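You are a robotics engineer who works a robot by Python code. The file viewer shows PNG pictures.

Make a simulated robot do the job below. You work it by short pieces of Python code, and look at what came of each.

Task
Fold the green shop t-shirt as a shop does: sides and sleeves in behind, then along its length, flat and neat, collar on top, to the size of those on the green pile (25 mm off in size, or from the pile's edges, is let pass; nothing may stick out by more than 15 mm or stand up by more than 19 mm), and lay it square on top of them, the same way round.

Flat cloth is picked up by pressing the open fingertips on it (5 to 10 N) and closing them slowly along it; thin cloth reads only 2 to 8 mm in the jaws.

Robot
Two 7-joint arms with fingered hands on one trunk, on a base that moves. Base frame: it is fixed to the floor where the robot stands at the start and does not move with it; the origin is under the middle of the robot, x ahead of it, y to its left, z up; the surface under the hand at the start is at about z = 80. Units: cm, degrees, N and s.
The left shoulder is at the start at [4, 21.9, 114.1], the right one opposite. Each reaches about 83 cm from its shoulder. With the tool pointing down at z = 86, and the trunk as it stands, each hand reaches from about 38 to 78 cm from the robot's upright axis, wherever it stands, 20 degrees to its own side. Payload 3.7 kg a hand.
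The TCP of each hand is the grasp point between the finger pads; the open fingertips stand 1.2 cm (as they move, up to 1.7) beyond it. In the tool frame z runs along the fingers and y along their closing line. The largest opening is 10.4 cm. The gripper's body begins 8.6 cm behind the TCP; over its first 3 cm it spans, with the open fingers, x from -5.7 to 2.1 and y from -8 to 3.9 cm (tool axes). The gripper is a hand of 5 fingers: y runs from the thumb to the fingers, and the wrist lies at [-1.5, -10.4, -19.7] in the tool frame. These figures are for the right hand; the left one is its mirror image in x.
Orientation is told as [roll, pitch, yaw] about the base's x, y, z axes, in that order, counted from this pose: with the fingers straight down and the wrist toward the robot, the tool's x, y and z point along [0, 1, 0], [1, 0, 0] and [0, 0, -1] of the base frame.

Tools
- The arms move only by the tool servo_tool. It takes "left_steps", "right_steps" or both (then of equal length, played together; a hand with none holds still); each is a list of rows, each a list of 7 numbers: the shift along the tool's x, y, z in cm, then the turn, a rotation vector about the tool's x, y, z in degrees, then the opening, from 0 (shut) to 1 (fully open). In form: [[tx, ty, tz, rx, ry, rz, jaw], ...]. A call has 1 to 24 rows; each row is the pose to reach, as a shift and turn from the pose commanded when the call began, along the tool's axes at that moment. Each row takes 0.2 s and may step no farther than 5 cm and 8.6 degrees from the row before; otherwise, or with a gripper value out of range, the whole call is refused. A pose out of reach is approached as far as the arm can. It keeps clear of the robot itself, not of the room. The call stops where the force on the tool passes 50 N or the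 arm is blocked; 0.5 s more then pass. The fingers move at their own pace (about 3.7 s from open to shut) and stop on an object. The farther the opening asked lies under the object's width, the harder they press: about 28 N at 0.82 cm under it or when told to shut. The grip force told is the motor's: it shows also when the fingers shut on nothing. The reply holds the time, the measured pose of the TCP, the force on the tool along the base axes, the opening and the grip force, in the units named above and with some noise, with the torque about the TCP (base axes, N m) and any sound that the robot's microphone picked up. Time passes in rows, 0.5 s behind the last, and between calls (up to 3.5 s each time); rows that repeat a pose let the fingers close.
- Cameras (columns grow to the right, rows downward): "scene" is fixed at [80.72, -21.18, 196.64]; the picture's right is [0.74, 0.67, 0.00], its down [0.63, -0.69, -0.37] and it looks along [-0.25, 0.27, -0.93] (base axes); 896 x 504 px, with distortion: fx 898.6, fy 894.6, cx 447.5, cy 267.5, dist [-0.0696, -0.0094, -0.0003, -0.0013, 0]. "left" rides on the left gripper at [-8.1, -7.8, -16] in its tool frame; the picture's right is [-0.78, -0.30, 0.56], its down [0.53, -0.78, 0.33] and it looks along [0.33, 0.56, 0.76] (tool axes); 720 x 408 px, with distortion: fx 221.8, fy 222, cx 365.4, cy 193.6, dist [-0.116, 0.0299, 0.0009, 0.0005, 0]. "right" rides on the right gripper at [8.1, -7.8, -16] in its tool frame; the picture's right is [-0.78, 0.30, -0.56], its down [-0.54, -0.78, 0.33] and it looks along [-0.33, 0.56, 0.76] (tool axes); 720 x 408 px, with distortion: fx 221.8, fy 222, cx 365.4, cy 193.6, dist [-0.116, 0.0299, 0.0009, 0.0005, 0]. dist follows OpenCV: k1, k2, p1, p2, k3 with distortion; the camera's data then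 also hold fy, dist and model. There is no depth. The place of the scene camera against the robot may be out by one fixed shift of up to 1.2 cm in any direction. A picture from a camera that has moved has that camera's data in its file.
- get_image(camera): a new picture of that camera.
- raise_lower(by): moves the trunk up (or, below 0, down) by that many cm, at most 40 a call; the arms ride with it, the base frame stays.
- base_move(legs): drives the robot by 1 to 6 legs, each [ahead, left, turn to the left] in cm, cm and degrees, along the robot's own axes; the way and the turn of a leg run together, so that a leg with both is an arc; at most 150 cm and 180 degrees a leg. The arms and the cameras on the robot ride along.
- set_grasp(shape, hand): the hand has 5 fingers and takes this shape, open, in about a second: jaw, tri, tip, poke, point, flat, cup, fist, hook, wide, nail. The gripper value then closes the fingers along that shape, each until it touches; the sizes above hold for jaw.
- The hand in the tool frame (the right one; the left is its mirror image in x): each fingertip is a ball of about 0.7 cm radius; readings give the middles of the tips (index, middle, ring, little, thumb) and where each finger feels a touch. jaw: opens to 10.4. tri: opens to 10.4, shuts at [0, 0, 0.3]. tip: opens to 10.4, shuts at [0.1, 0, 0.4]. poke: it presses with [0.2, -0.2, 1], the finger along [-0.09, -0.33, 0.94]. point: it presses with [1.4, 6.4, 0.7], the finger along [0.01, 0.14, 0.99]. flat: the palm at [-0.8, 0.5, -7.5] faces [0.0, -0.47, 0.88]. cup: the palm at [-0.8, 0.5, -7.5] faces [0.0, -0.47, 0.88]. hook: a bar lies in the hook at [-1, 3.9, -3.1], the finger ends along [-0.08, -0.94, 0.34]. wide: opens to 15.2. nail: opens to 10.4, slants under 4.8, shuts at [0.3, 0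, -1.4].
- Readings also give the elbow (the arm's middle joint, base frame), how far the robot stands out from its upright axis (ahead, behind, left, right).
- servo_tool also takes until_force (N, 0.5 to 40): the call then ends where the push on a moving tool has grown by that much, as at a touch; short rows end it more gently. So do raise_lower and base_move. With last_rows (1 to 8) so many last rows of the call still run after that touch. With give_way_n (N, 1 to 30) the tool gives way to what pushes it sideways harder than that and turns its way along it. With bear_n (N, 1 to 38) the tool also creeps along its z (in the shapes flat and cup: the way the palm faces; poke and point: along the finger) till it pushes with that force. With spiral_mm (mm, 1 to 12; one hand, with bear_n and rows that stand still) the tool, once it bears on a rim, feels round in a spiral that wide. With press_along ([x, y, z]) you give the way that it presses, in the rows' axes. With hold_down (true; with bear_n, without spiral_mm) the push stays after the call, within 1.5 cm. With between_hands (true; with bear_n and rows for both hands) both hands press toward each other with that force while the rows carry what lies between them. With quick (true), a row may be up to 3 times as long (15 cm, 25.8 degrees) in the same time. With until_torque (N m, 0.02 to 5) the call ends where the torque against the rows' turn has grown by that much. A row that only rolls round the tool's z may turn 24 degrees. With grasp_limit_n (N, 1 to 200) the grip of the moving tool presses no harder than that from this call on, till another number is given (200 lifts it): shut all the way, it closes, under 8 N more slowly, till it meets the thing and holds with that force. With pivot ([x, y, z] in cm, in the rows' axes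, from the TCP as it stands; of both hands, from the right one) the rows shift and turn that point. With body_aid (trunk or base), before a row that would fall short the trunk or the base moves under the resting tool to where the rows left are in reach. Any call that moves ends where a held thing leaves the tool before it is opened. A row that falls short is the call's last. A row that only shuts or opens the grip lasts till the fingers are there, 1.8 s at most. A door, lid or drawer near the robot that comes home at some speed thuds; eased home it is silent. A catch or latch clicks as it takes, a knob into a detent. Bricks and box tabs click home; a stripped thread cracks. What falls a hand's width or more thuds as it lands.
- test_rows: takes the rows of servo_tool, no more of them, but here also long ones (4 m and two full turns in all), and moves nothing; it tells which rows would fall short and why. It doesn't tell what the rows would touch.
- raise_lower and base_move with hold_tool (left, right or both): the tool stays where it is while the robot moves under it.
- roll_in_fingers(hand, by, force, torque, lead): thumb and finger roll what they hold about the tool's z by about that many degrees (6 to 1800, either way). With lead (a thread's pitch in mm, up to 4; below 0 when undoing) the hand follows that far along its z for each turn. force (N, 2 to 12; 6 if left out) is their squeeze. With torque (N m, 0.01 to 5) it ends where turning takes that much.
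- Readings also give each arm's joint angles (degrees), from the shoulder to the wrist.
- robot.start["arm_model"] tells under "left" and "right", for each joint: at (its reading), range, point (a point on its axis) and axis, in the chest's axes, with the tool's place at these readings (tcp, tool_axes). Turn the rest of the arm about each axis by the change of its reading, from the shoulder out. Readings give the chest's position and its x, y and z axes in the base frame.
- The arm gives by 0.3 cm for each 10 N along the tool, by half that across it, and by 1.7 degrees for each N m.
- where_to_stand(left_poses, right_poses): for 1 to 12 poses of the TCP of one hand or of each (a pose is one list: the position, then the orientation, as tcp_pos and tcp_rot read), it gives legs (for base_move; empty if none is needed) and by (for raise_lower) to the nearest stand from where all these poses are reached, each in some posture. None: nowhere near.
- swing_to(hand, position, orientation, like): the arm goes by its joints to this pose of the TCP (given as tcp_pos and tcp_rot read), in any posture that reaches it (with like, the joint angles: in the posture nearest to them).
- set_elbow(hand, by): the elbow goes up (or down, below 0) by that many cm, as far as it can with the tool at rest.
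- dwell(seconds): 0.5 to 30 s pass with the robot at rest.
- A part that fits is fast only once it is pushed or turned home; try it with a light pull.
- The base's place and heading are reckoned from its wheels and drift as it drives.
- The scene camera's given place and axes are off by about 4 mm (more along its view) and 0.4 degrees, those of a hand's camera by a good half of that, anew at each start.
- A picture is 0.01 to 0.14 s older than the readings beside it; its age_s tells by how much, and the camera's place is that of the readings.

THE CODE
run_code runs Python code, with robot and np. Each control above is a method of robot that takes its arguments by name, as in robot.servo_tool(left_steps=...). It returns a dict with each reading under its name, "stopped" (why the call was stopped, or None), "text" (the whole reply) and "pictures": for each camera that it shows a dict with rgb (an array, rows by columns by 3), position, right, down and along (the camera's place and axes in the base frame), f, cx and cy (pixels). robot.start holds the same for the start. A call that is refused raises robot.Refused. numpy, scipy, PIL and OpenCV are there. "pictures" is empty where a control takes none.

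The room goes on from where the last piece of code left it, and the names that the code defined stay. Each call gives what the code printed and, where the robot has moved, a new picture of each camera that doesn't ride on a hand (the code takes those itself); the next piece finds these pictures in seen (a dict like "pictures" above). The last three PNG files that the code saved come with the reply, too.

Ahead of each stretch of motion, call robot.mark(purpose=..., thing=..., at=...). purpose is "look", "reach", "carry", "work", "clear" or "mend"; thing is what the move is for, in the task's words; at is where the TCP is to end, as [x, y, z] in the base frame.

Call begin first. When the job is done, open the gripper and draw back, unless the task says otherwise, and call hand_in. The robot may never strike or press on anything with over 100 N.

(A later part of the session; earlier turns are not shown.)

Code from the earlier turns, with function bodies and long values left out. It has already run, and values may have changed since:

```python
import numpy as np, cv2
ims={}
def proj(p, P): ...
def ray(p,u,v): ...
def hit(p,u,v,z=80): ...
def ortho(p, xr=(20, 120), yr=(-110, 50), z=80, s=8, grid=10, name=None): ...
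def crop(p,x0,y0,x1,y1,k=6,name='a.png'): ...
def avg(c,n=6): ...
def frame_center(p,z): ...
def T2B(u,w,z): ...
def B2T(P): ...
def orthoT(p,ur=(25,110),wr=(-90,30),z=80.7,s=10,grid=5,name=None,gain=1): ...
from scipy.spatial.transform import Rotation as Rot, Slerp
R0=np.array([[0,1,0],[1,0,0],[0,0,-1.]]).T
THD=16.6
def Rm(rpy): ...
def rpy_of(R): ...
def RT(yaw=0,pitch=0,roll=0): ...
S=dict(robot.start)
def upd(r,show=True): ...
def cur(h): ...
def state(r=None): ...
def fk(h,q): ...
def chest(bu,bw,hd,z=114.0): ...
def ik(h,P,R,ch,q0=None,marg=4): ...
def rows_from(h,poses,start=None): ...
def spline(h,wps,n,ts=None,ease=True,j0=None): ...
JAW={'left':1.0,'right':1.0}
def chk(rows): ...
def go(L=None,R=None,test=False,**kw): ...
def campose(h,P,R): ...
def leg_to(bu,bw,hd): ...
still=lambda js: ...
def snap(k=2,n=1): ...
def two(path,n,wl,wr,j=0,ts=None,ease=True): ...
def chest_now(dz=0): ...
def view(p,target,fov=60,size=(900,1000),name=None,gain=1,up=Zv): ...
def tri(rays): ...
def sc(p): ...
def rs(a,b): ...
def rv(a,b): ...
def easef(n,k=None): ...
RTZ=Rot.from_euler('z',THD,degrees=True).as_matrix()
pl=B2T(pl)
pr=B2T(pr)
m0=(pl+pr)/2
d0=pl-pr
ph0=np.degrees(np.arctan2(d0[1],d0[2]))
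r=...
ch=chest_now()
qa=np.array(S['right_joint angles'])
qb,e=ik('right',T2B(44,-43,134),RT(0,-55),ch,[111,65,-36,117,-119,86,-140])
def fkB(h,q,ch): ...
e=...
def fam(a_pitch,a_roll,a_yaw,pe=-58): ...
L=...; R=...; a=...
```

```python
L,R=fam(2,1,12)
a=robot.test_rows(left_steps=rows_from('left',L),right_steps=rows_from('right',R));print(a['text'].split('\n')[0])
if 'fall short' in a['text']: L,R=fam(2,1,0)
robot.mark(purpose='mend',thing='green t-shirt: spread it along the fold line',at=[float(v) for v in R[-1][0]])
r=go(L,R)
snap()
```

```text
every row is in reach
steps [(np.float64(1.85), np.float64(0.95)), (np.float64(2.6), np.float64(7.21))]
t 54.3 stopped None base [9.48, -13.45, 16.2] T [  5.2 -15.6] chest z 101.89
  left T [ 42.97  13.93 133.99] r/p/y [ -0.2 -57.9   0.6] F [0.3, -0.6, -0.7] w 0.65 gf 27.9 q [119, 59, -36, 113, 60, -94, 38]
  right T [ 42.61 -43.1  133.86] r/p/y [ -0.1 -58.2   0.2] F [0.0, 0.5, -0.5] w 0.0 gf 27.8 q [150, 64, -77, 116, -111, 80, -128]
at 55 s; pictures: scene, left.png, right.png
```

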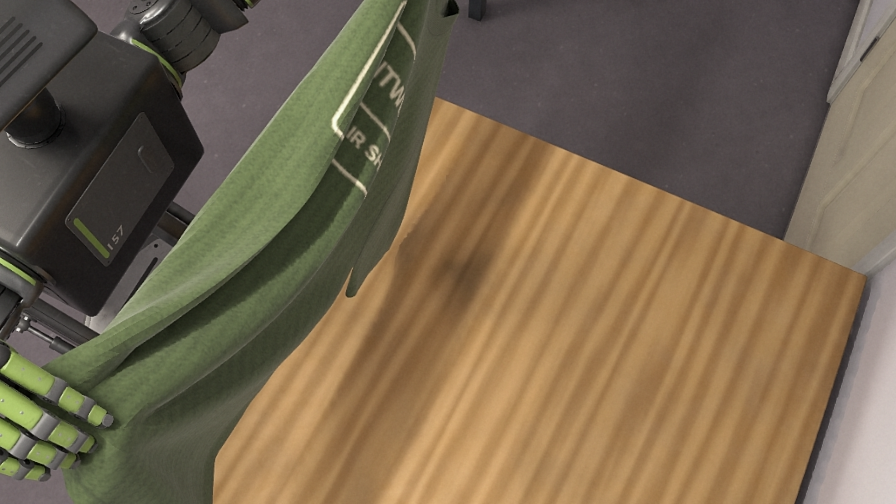

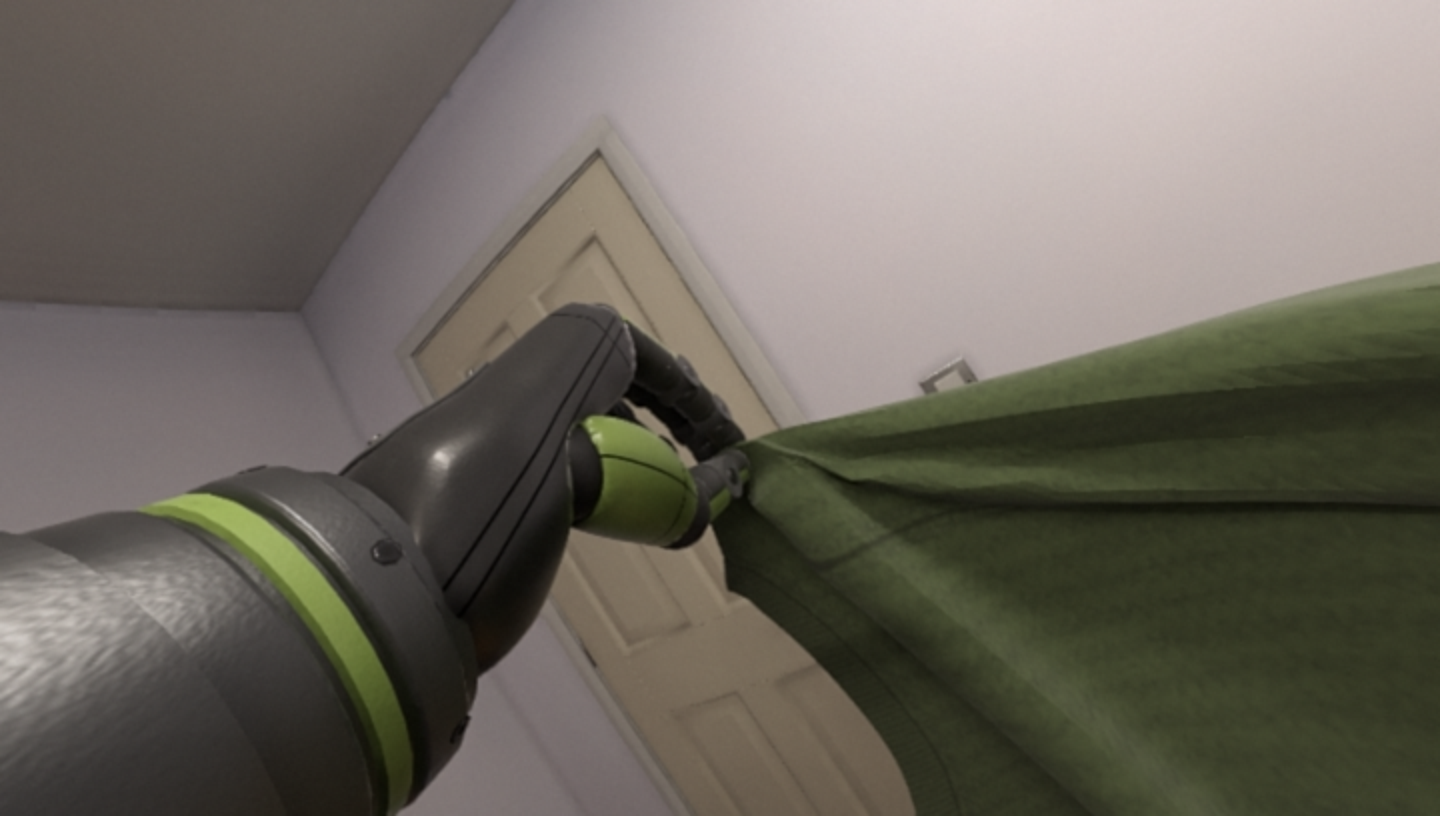

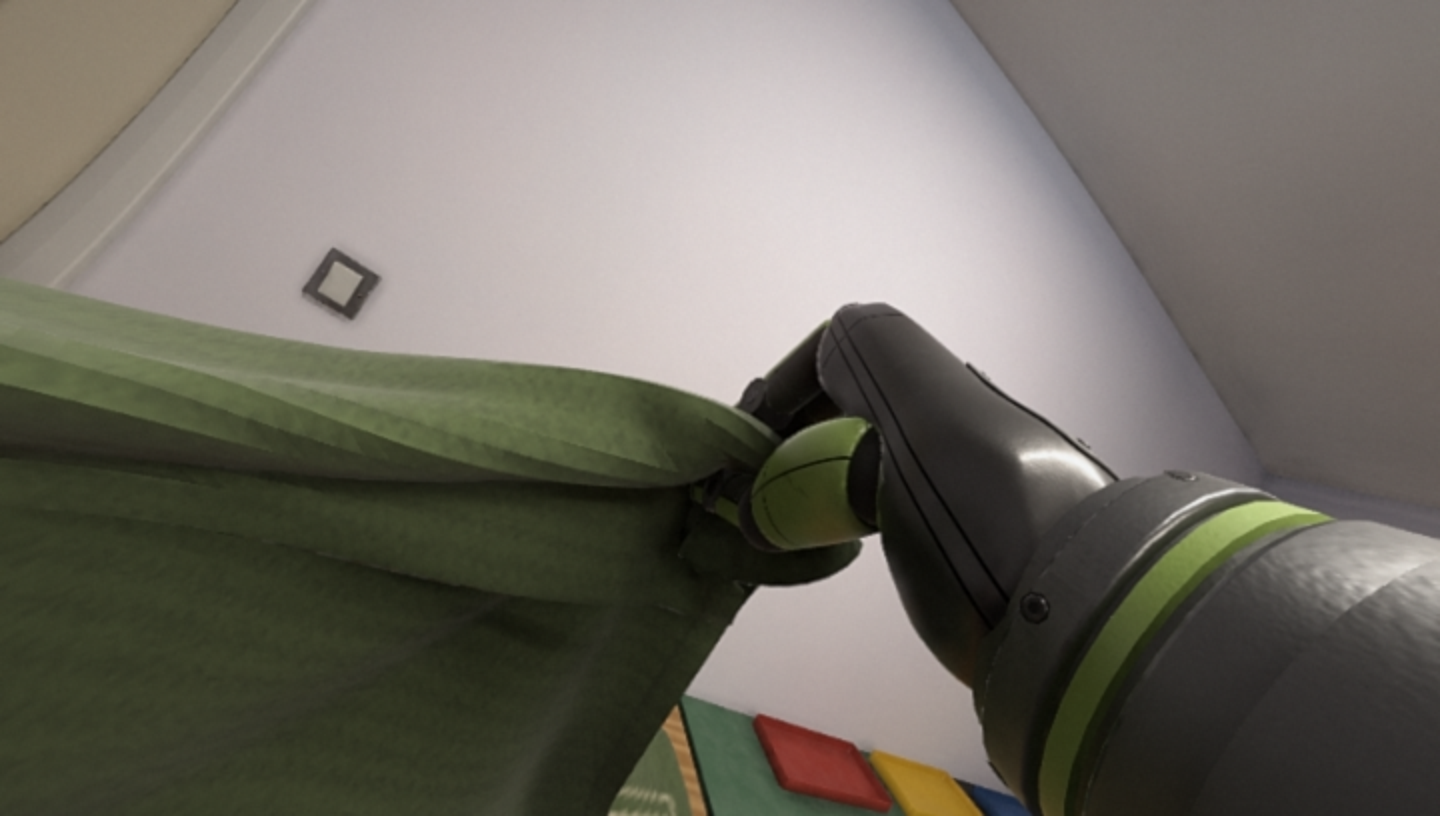

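```python
L,R=two([(35.5,132.5,-60,0),(32.5,126.5,-58,0)],10,14.1,-43.2)
a=robot.test_rows(left_steps=rows_from('left',L),right_steps=rows_from('right',R));print(a['text'].split('\n')[:2])
if 'fall short' not in a['text']:
    robot.mark(purpose='work',thing='green t-shirt: lay it face down with the first side folded in',at=[float(v) for v in T2B(80,-43.2,83)])
    r=go(L,R)
    r=go(*two([(44,115,-42,0),(56,102,-25,0),(67,90.5,-10,0),(74,85,-4,0),(79.5,83.2,-4,0)],24,14.1,-43.2),test=True)
```

```text
['every row is in reach', 'left fingertips at the last pose, as now bent (base frame): [[28.1, 22.8, 127.4], [27.7, 24.1, 127.3], [26.6, 25.5, 127.0], [25.3, 26.6, 127.8], [26.9, 22.7, 126.4]]']
steps [(np.float64(2.05), np.float64(0.69)), (np.float64(1.98), np.float64(0.67))]
t 58.4 stopped None base [9.48, -13.45, 16.2] T [  5.2 -15.6] chest z 101.98
  left T [ 32.43  14.08 126.49] r/p/y [  0.1 -58.   -0.5] F [0.2, -0.6, -0.6] w 0.65 gf 27.6 q [118, 76, -24, 133, 80, -98, 48]
  right T [ 32.55 -43.07 126.46] r/p/y [  0.4 -58.2  -0.7] F [-0.1, 0.6, -0.6] w 0.0 gf 27.9 q [150, 74, -60, 136, -100, 93, -121]
steps [(np.float64(3.14), np.float64(3.06)), (np.float64(3.14), np.float64(3.09))]
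every row is in reach
left fingertips at the last pose, as now bent (base frame): [[73.6, 36.5, 83.0], [73.1, 37.8, 83.0], [72.0, 39.1, 83.3], [71.7, 40.6, 84.5], [72.1, 36.3, 83.4]]
right fingertips at the last pose, as now bent (base frame): [[88.7, -17.9, 82.7], [89.0, -20.0, 82.8], [89.3, -21.4, 83.2], [89.9, -22.9, 84.4], [87.7, -19.0, 82.8]]
at 59 s; pictures: scene
```

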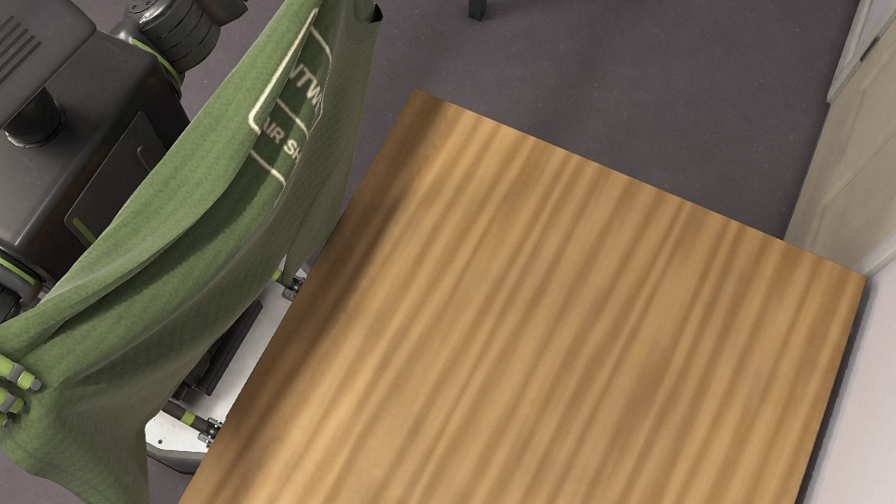

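```python
r=go(*two([(43,114.5,-42,0),(55,101,-25,0),(66,90.5,-10,0),(73.5,85,-4,0),(79.5,83.2,-4,0)],24,14.1,-43.2))
snap()
orthoT(sc(avg('scene',2)),name='a.png',wr=(-50,30),ur=(25,100),s=12)
```

```text
steps [(np.float64(3.16), np.float64(3.26)), (np.float64(3.15), np.float64(3.26))]
t 65.1 stopped None base [9.48, -13.45, 16.2] T [  5.2 -15.6] chest z 102.04
  left T [79.82 14.25 83.23] r/p/y [-0.1 -3.9  0.2] F [-0.1, -0.5, -0.3] w 0.62 gf 28.0 q [82, 26, -61, 35, 60, -58, 8]
  right T [ 79.5  -43.29  83.13] r/p/y [-0.4 -4.   0.2] F [0.1, 0.0, 0.6] w 0.0 gf 27.7 q [91, 25, -93, 39, -100, 50, -161]
at 65 s; pictures: scene, left.png, right.png, a.png
```

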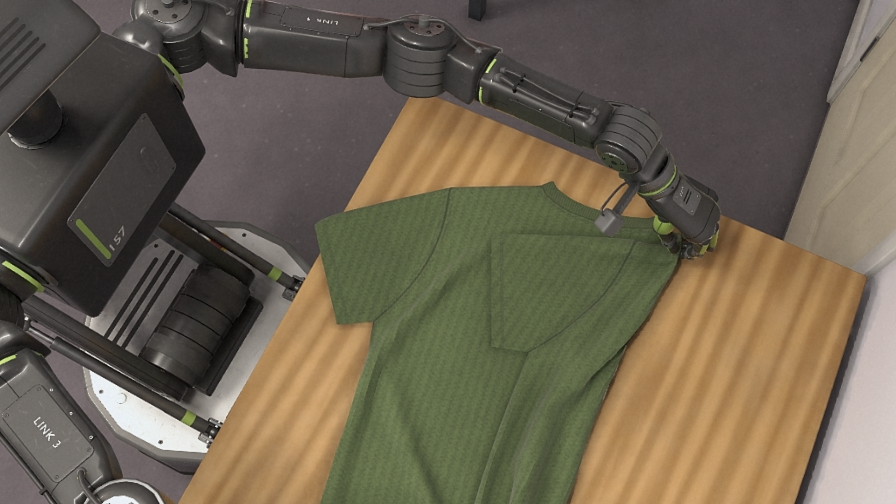

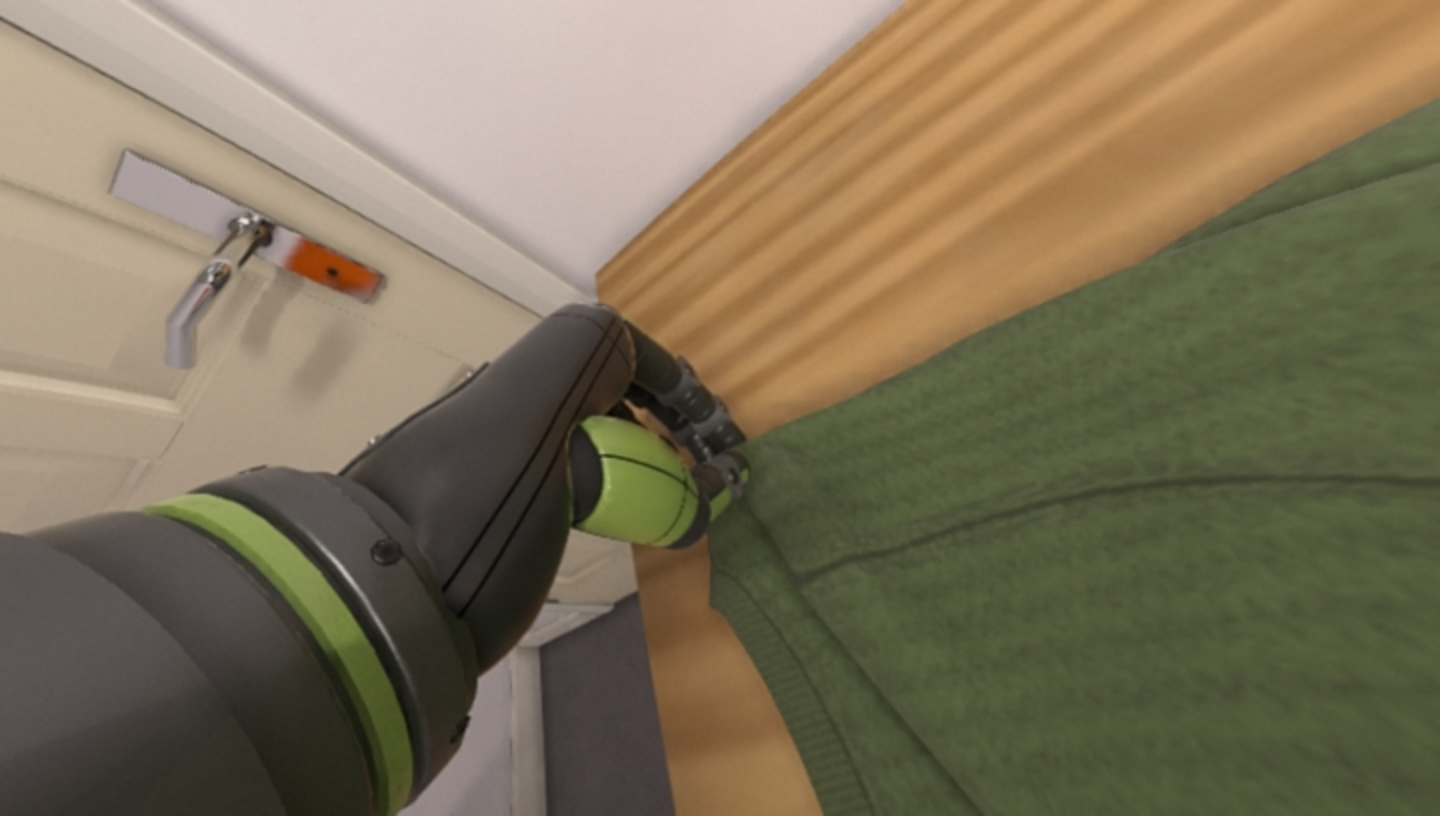

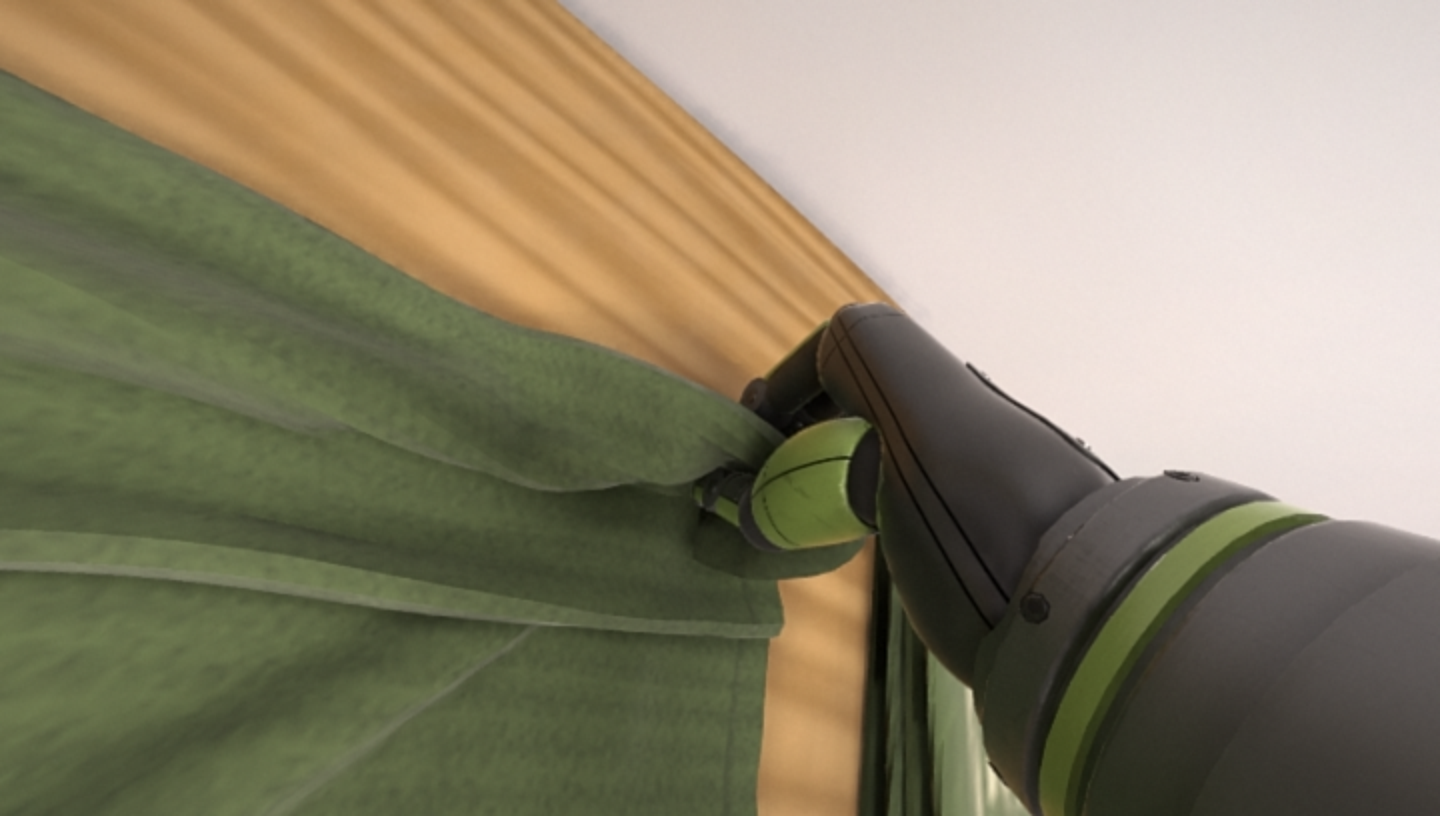

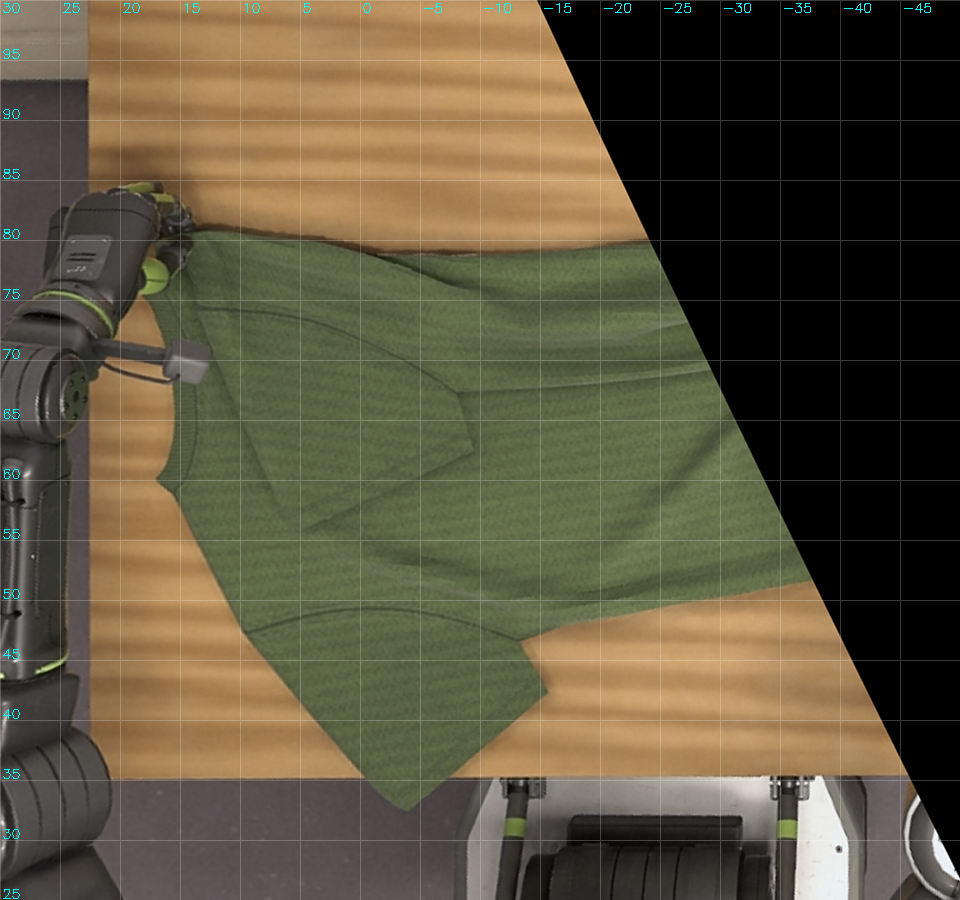

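```python
robot.mark(purpose='mend',thing='green t-shirt: take the corner of the too wide flap',at=[float(v) for v in T2B(72,-46,92)])
R=spline('right',[[79.6,-43.3,83.3,0,-4,0,0.25],[81,-43.3,84.5,0,-10,0,0.45],[82.5,-43.5,88.5,0,-18,0,0.55],[79,-44.5,92.5,0,-10,0,0.55],[72,-46,93,0,0,0,0.55]],20,ts=[0.22,0.42,0.62,0.8,1],ease=False)
a=robot.test_rows(right_steps=rows_from('right',R));print(a['text'].split('\n')[0])
r=go(None,R)
snap(n=3)
orthoT(ims['right'],name='a.png',wr=(-65,-10),ur=(45,95),s=18,z=81,gain=1.3)
```

```text
every row is in reach
steps [(np.float64(2.12), np.float64(2.86))]
t 69.7 stopped None base [9.48, -13.45, 16.2] T [  5.2 -15.6] chest z 102.04
  left T [79.79 14.23 83.24] r/p/y [-0.1 -3.9  0.2] F [0.2, -0.3, 0.0] w 0.62 gf 27.9 q [82, 25, -61, 35, 60, -58, 8]
  right T [ 71.94 -46.08  93.06] r/p/y [ 0.4 -0.1 -0.3] F [-0.1, 0.1, 0.1] w 5.64 gf 0.0 q [103, 40, -93, 63, -99, 66, -154]
at 70 s; pictures: scene, left.png, right.png, a.png
```

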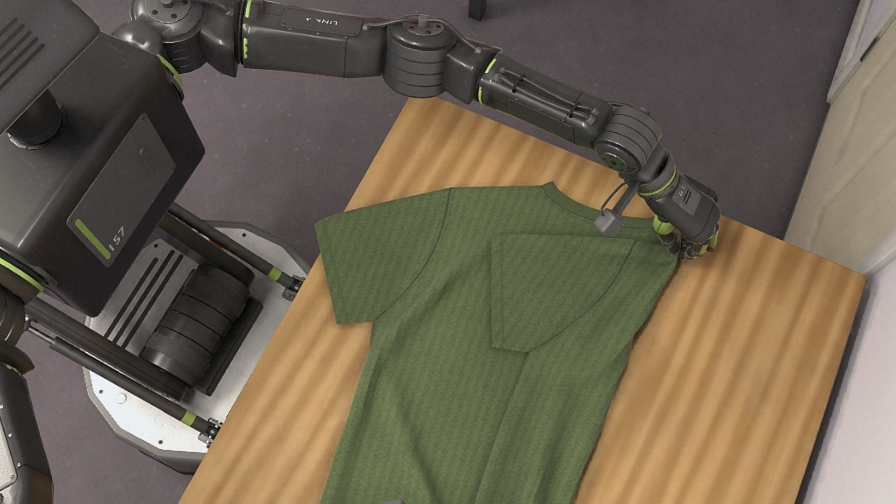

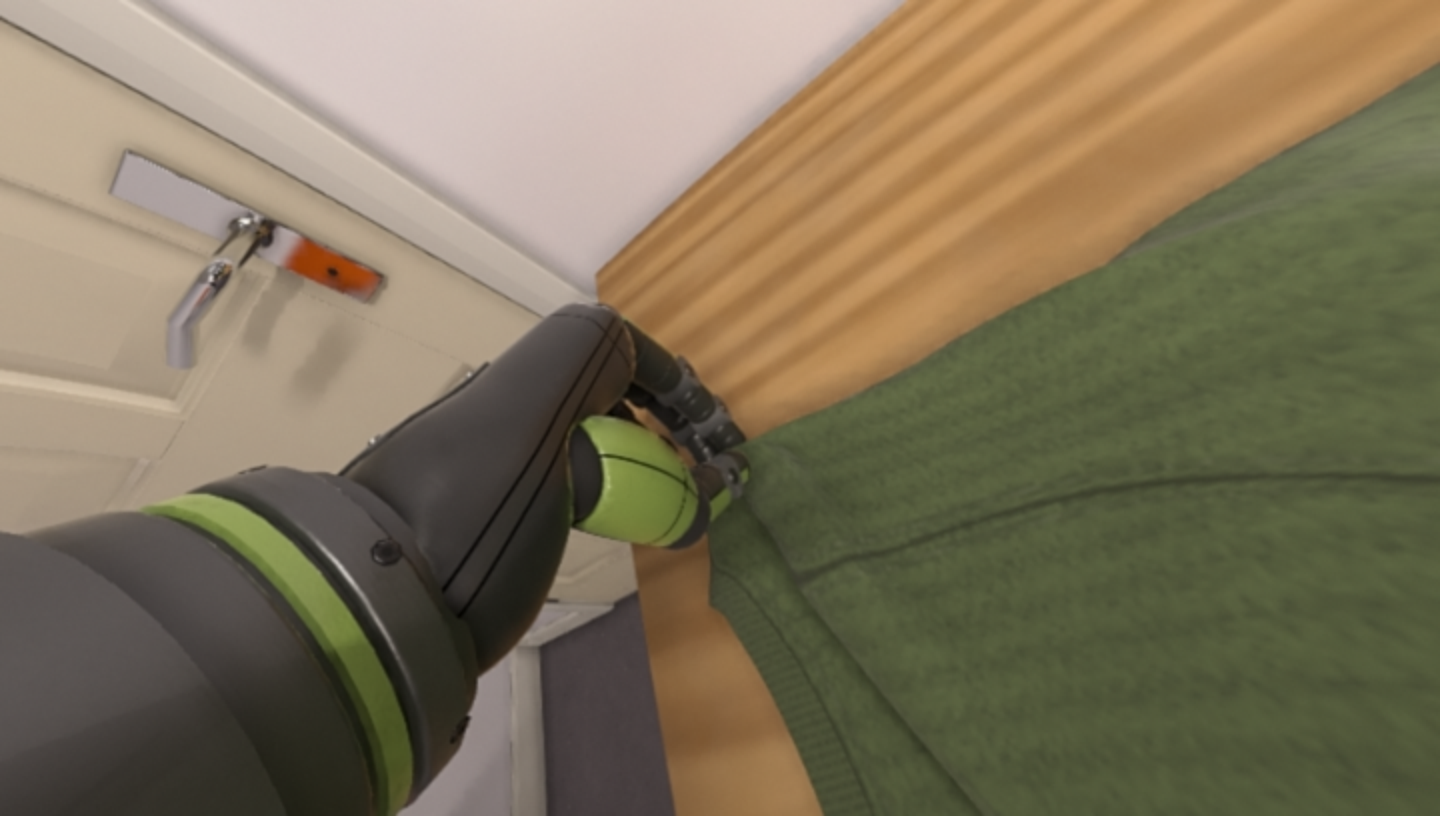

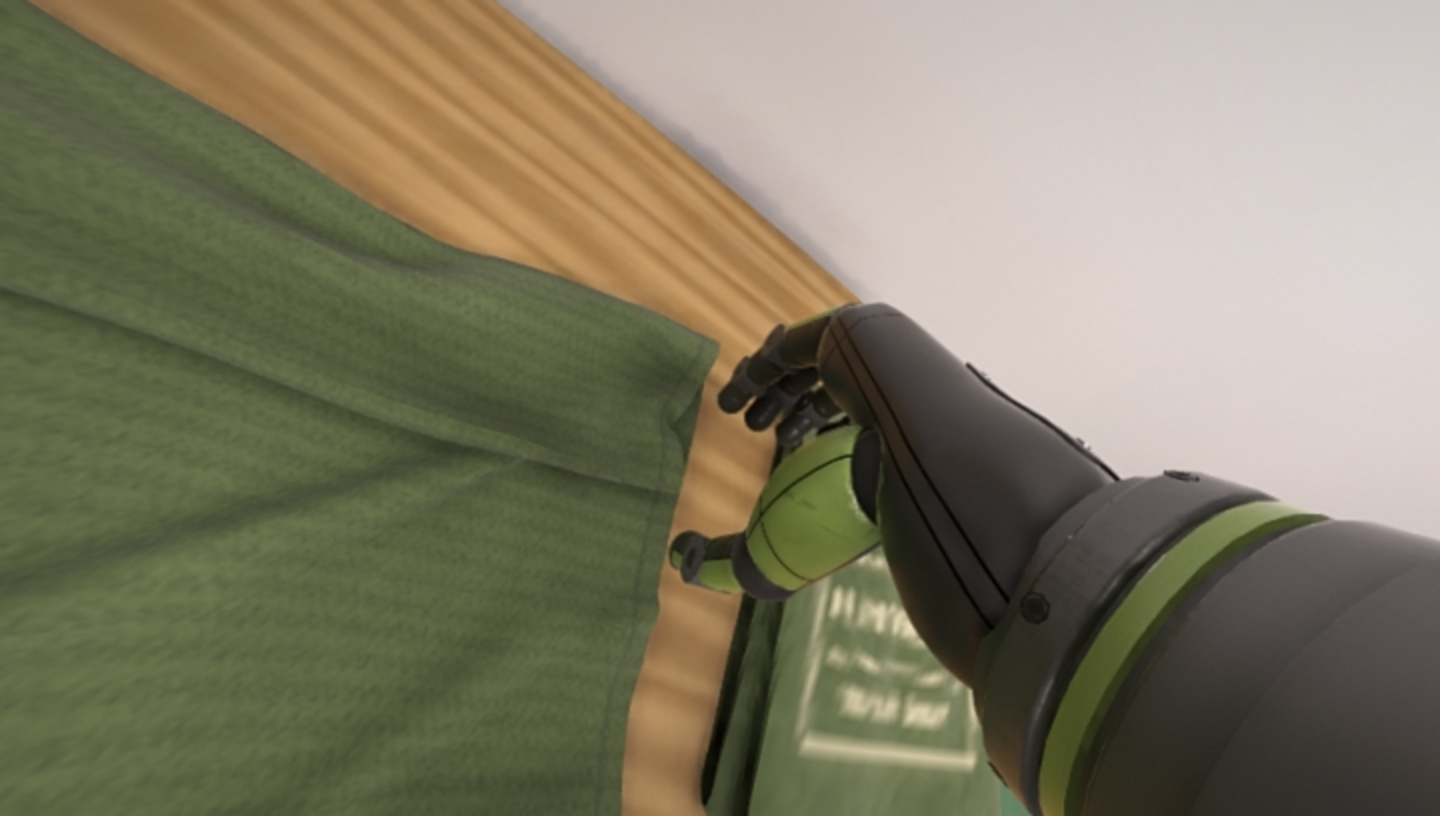

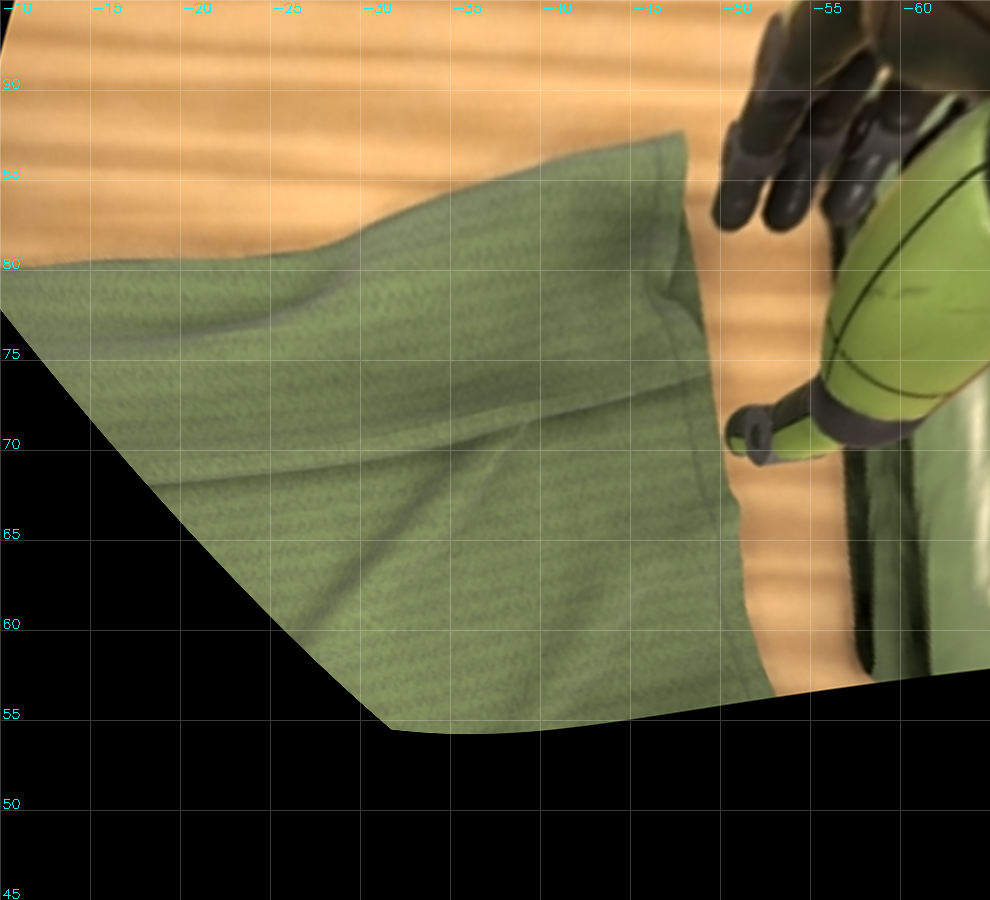

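```python
robot.mark(purpose='mend',thing='green t-shirt: stroke the first flap out to the fold line',at=[float(v) for v in T2B(72.7,-19,83)])
R=spline('right',[[72.5,-26,89,0,-12,0,0.55],[72.9,-19,83.7,0,-15,0,0.55]],11,ts=[0.65,1])
a=robot.test_rows(right_steps=rows_from('right',R));print(a['text'].split('\n')[0])
r=go(None,R)
r=upd(robot.servo_tool(right_steps=still([0.55]*5),bear_n=1.5))
print(r['text'])
snap(n=2)
orthoT(sc(avg('scene',2)),name='a.png',wr=(-50,30),ur=(25,100),s=12)
```

```text
every row is in reach
steps [(np.float64(4.13), np.float64(2.5))]
t 72.3 stopped None base [9.48, -13.45, 16.2] T [  5.2 -15.6] chest z 101.97
  left T [79.81 14.33 83.2 ] r/p/y [-0.1 -3.9  0.2] F [-0.2, -0.5, 0.0] w 0.62 gf 27.8 q [82, 26, -61, 35, 60, -58, 8]
  right T [ 72.82 -18.87  83.65] r/p/y [ -0.1 -14.7   0.2] F [0.2, -0.1, 0.2] w 5.64 gf 0.0 q [95, 13, -102, 72, -132, 59, -104]
t 73.5 stopped None base [9.48, -13.45, 16.2] T [  5.2 -15.6] chest z 101.97
  left T [79.81 14.33 83.19] r/p/y [-0.1 -3.9  0.2] F [-0.2, -0.5, 0.0] w 0.62 gf 28.2 q [82, 26, -61, 35, 60, -58, 8]
  right T [ 72.91 -18.85  83.33] r/p/y [ -0.1 -14.7   0.2] F [0.1, 0.1, 0.2] w 5.64 gf 0.1 q [95, 13, -102, 72, -133, 59, -104]
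t: 73.5
left_tcp_pos: [72.39, 36.53, 83.19]
left_tcp_rot: [-0.1, -3.9, 16.8]
left_force: [-0.2, -0.5, 0.0]
left_mean force: [-0.15, -0.5, 0.07]
left_torque: [0.05, 0.0, 0.01]
left_grip_width: 0.62
left_grip_force: 28.2
left_shape: jaw
left_fingertips: [[-0.28, 1.31, 0.46], [1.1, 1.14, 0.41], [2.73, 0.53, -0.04], [4.31, 0.82, -1.14], [-0.07, -0.05, -0.09]]
left_joint angles: [82.1, 25.5, -60.9, 35.3, 59.5, -57.7, 7.9]
left_elbow: [32.09, 27.6, 98.99]
right_tcp_pos: [75.26, 2.77, 83.33]
right_tcp_rot: [-0.1, -14.7, 16.8]
right_force: [0.1, 0.1, 0.2]
right_mean force: [0.09, 0.03, 0.24]
right_torque: [-0.02, 0.03, 0.0]
right_grip_width: 5.64
right_grip_force: 0.1
right_shape: jaw
right_fingertips: [[0.66, 3.48, 0.45], [-1.05, 3.5, 0.42], [-2.77, 3.6, 0.07], [-4.23, 3.8, -1.18], [-0.04, -3.58, 0.26]]
right_joint angles: [94.7, 12.9, -101.9, 71.7, -132.6, 59.0, -104.3]
right_elbow: [51.01, -30.5, 104.2]
right joints allow a turn about the tool's z of: [60.0, -40.0]
trunk travel left (down, up): [-25.8, 21.4]
robot x, y, heading: [9.48, -13.45, 16.2]
stands out: [79.0, 42.0, 41.0, 34.0]
chest position: [9.87, -14.1, 101.97]
chest axes: [[0.9606, 0.2779, -0.0031], [-0.2779, 0.9606, -0.0009], [0.0027, 0.0018, 1.0]]
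at 74 s; pictures: scene, left.png, right.png, a.png
```

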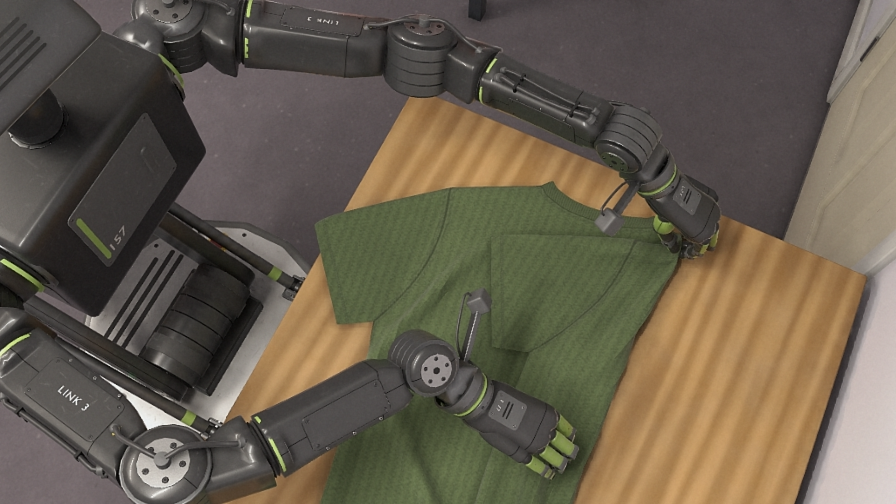

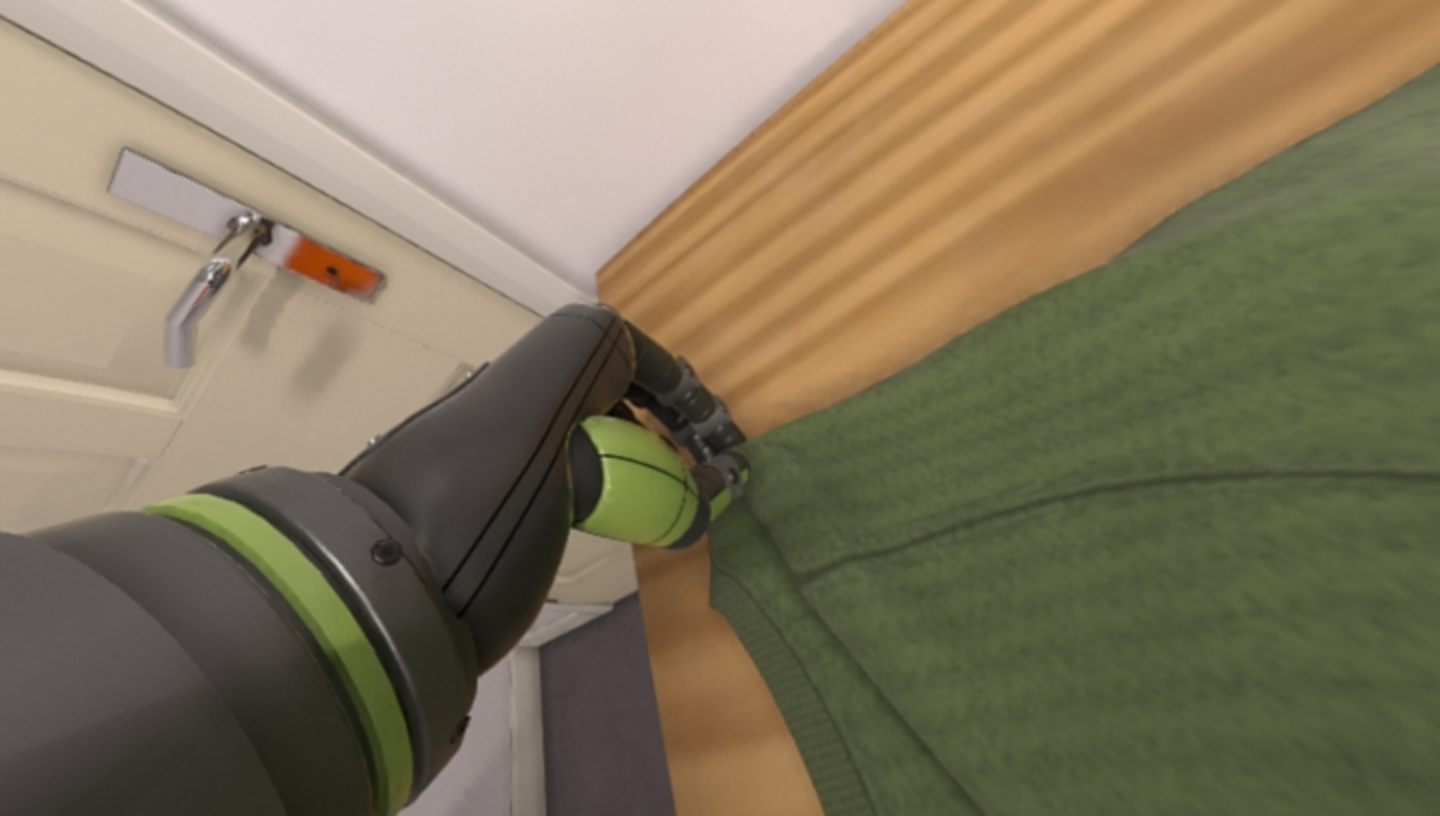

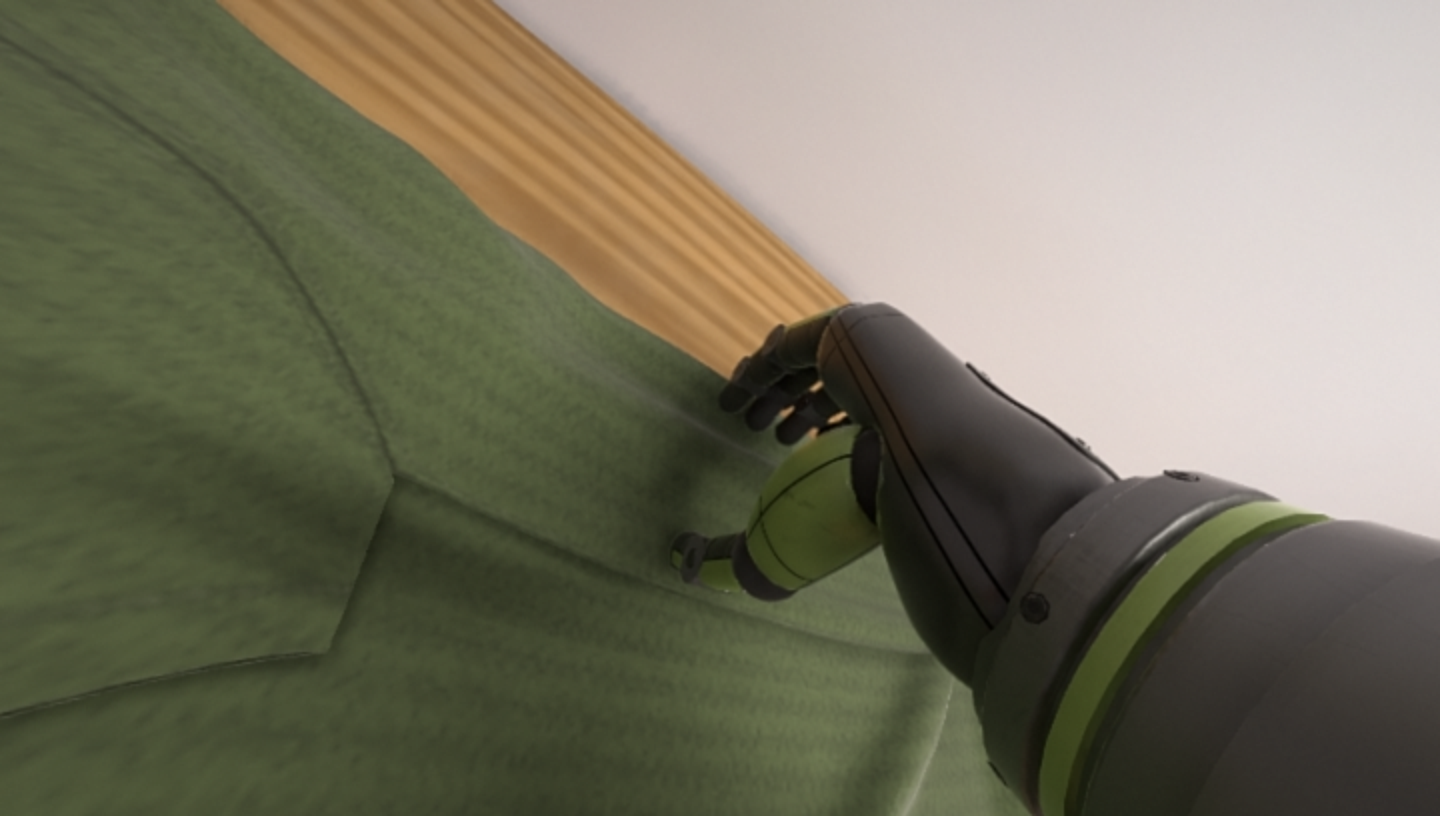

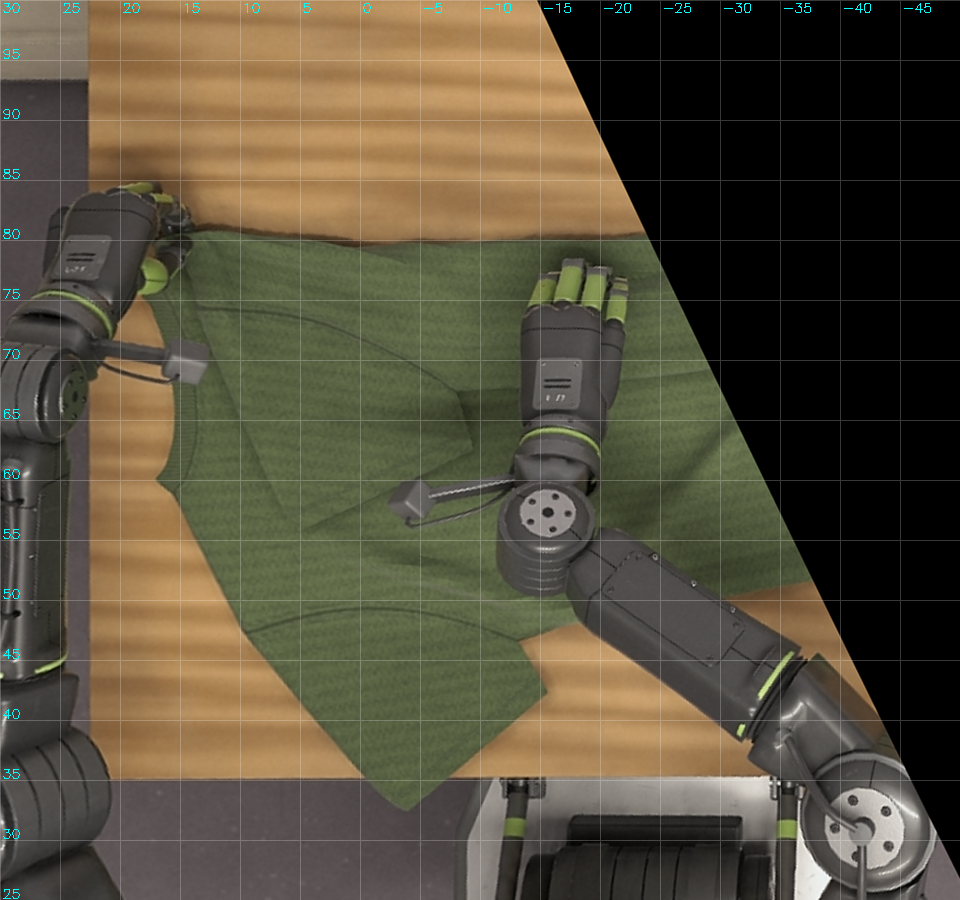

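```python
for i in range(3):
    r=upd(robot.servo_tool(right_steps=still([0.55]*6),bear_n=1.5),show=False)
    print(B2T(cur('right')[0]).round(2),S['right_force'],S['right_mean force'],[l for l in r['text'].split('\n') if 'touch' in l])
    if S['right_force'][2]>0.9: break
def slide(h,d,n,j,**kw):
    P,Rr=cur(h);dd=Rr.T@T2B(*d)
    return [[*map(float,dd*x),0,0,0,float(j)] for x in easef(n)]
if S['right_force'][2]>0.9:
    r=upd(robot.servo_tool(right_steps=slide('right',(3.5,0.3,0),8,0.55),bear_n=1.5))
snap(n=2)
orthoT(sc(avg('scene',2)),name='a.png',wr=(-50,30),ur=(25,100),s=12)
```

```text
[ 72.99 -18.88  83.1 ] [0.0, 0.0, 0.3] [0.0, -0.02, 0.22] []
[ 72.97 -18.94  82.89] [-0.1, 0.3, 1.3] [-0.03, 0.11, 0.85] []
t 78.3 stopped None base [9.48, -13.45, 16.2] T [  5.2 -15.6] chest z 101.97
  left T [79.82 14.32 83.19] r/p/y [-0.1 -3.9  0.2] F [-0.1, -0.3, 0.0] w 0.62 gf 28.1 q [82, 26, -61, 35, 60, -58, 8]
  right T [ 76.45 -18.61  82.99] r/p/y [ -0.1 -14.6   0.1] F [-0.3, 0.1, 0.5] w 5.64 gf 0.0 q [93, 8, -101, 58, -129, 54, -112]
at 78 s; pictures: scene, left.png, right.png, a.png
```

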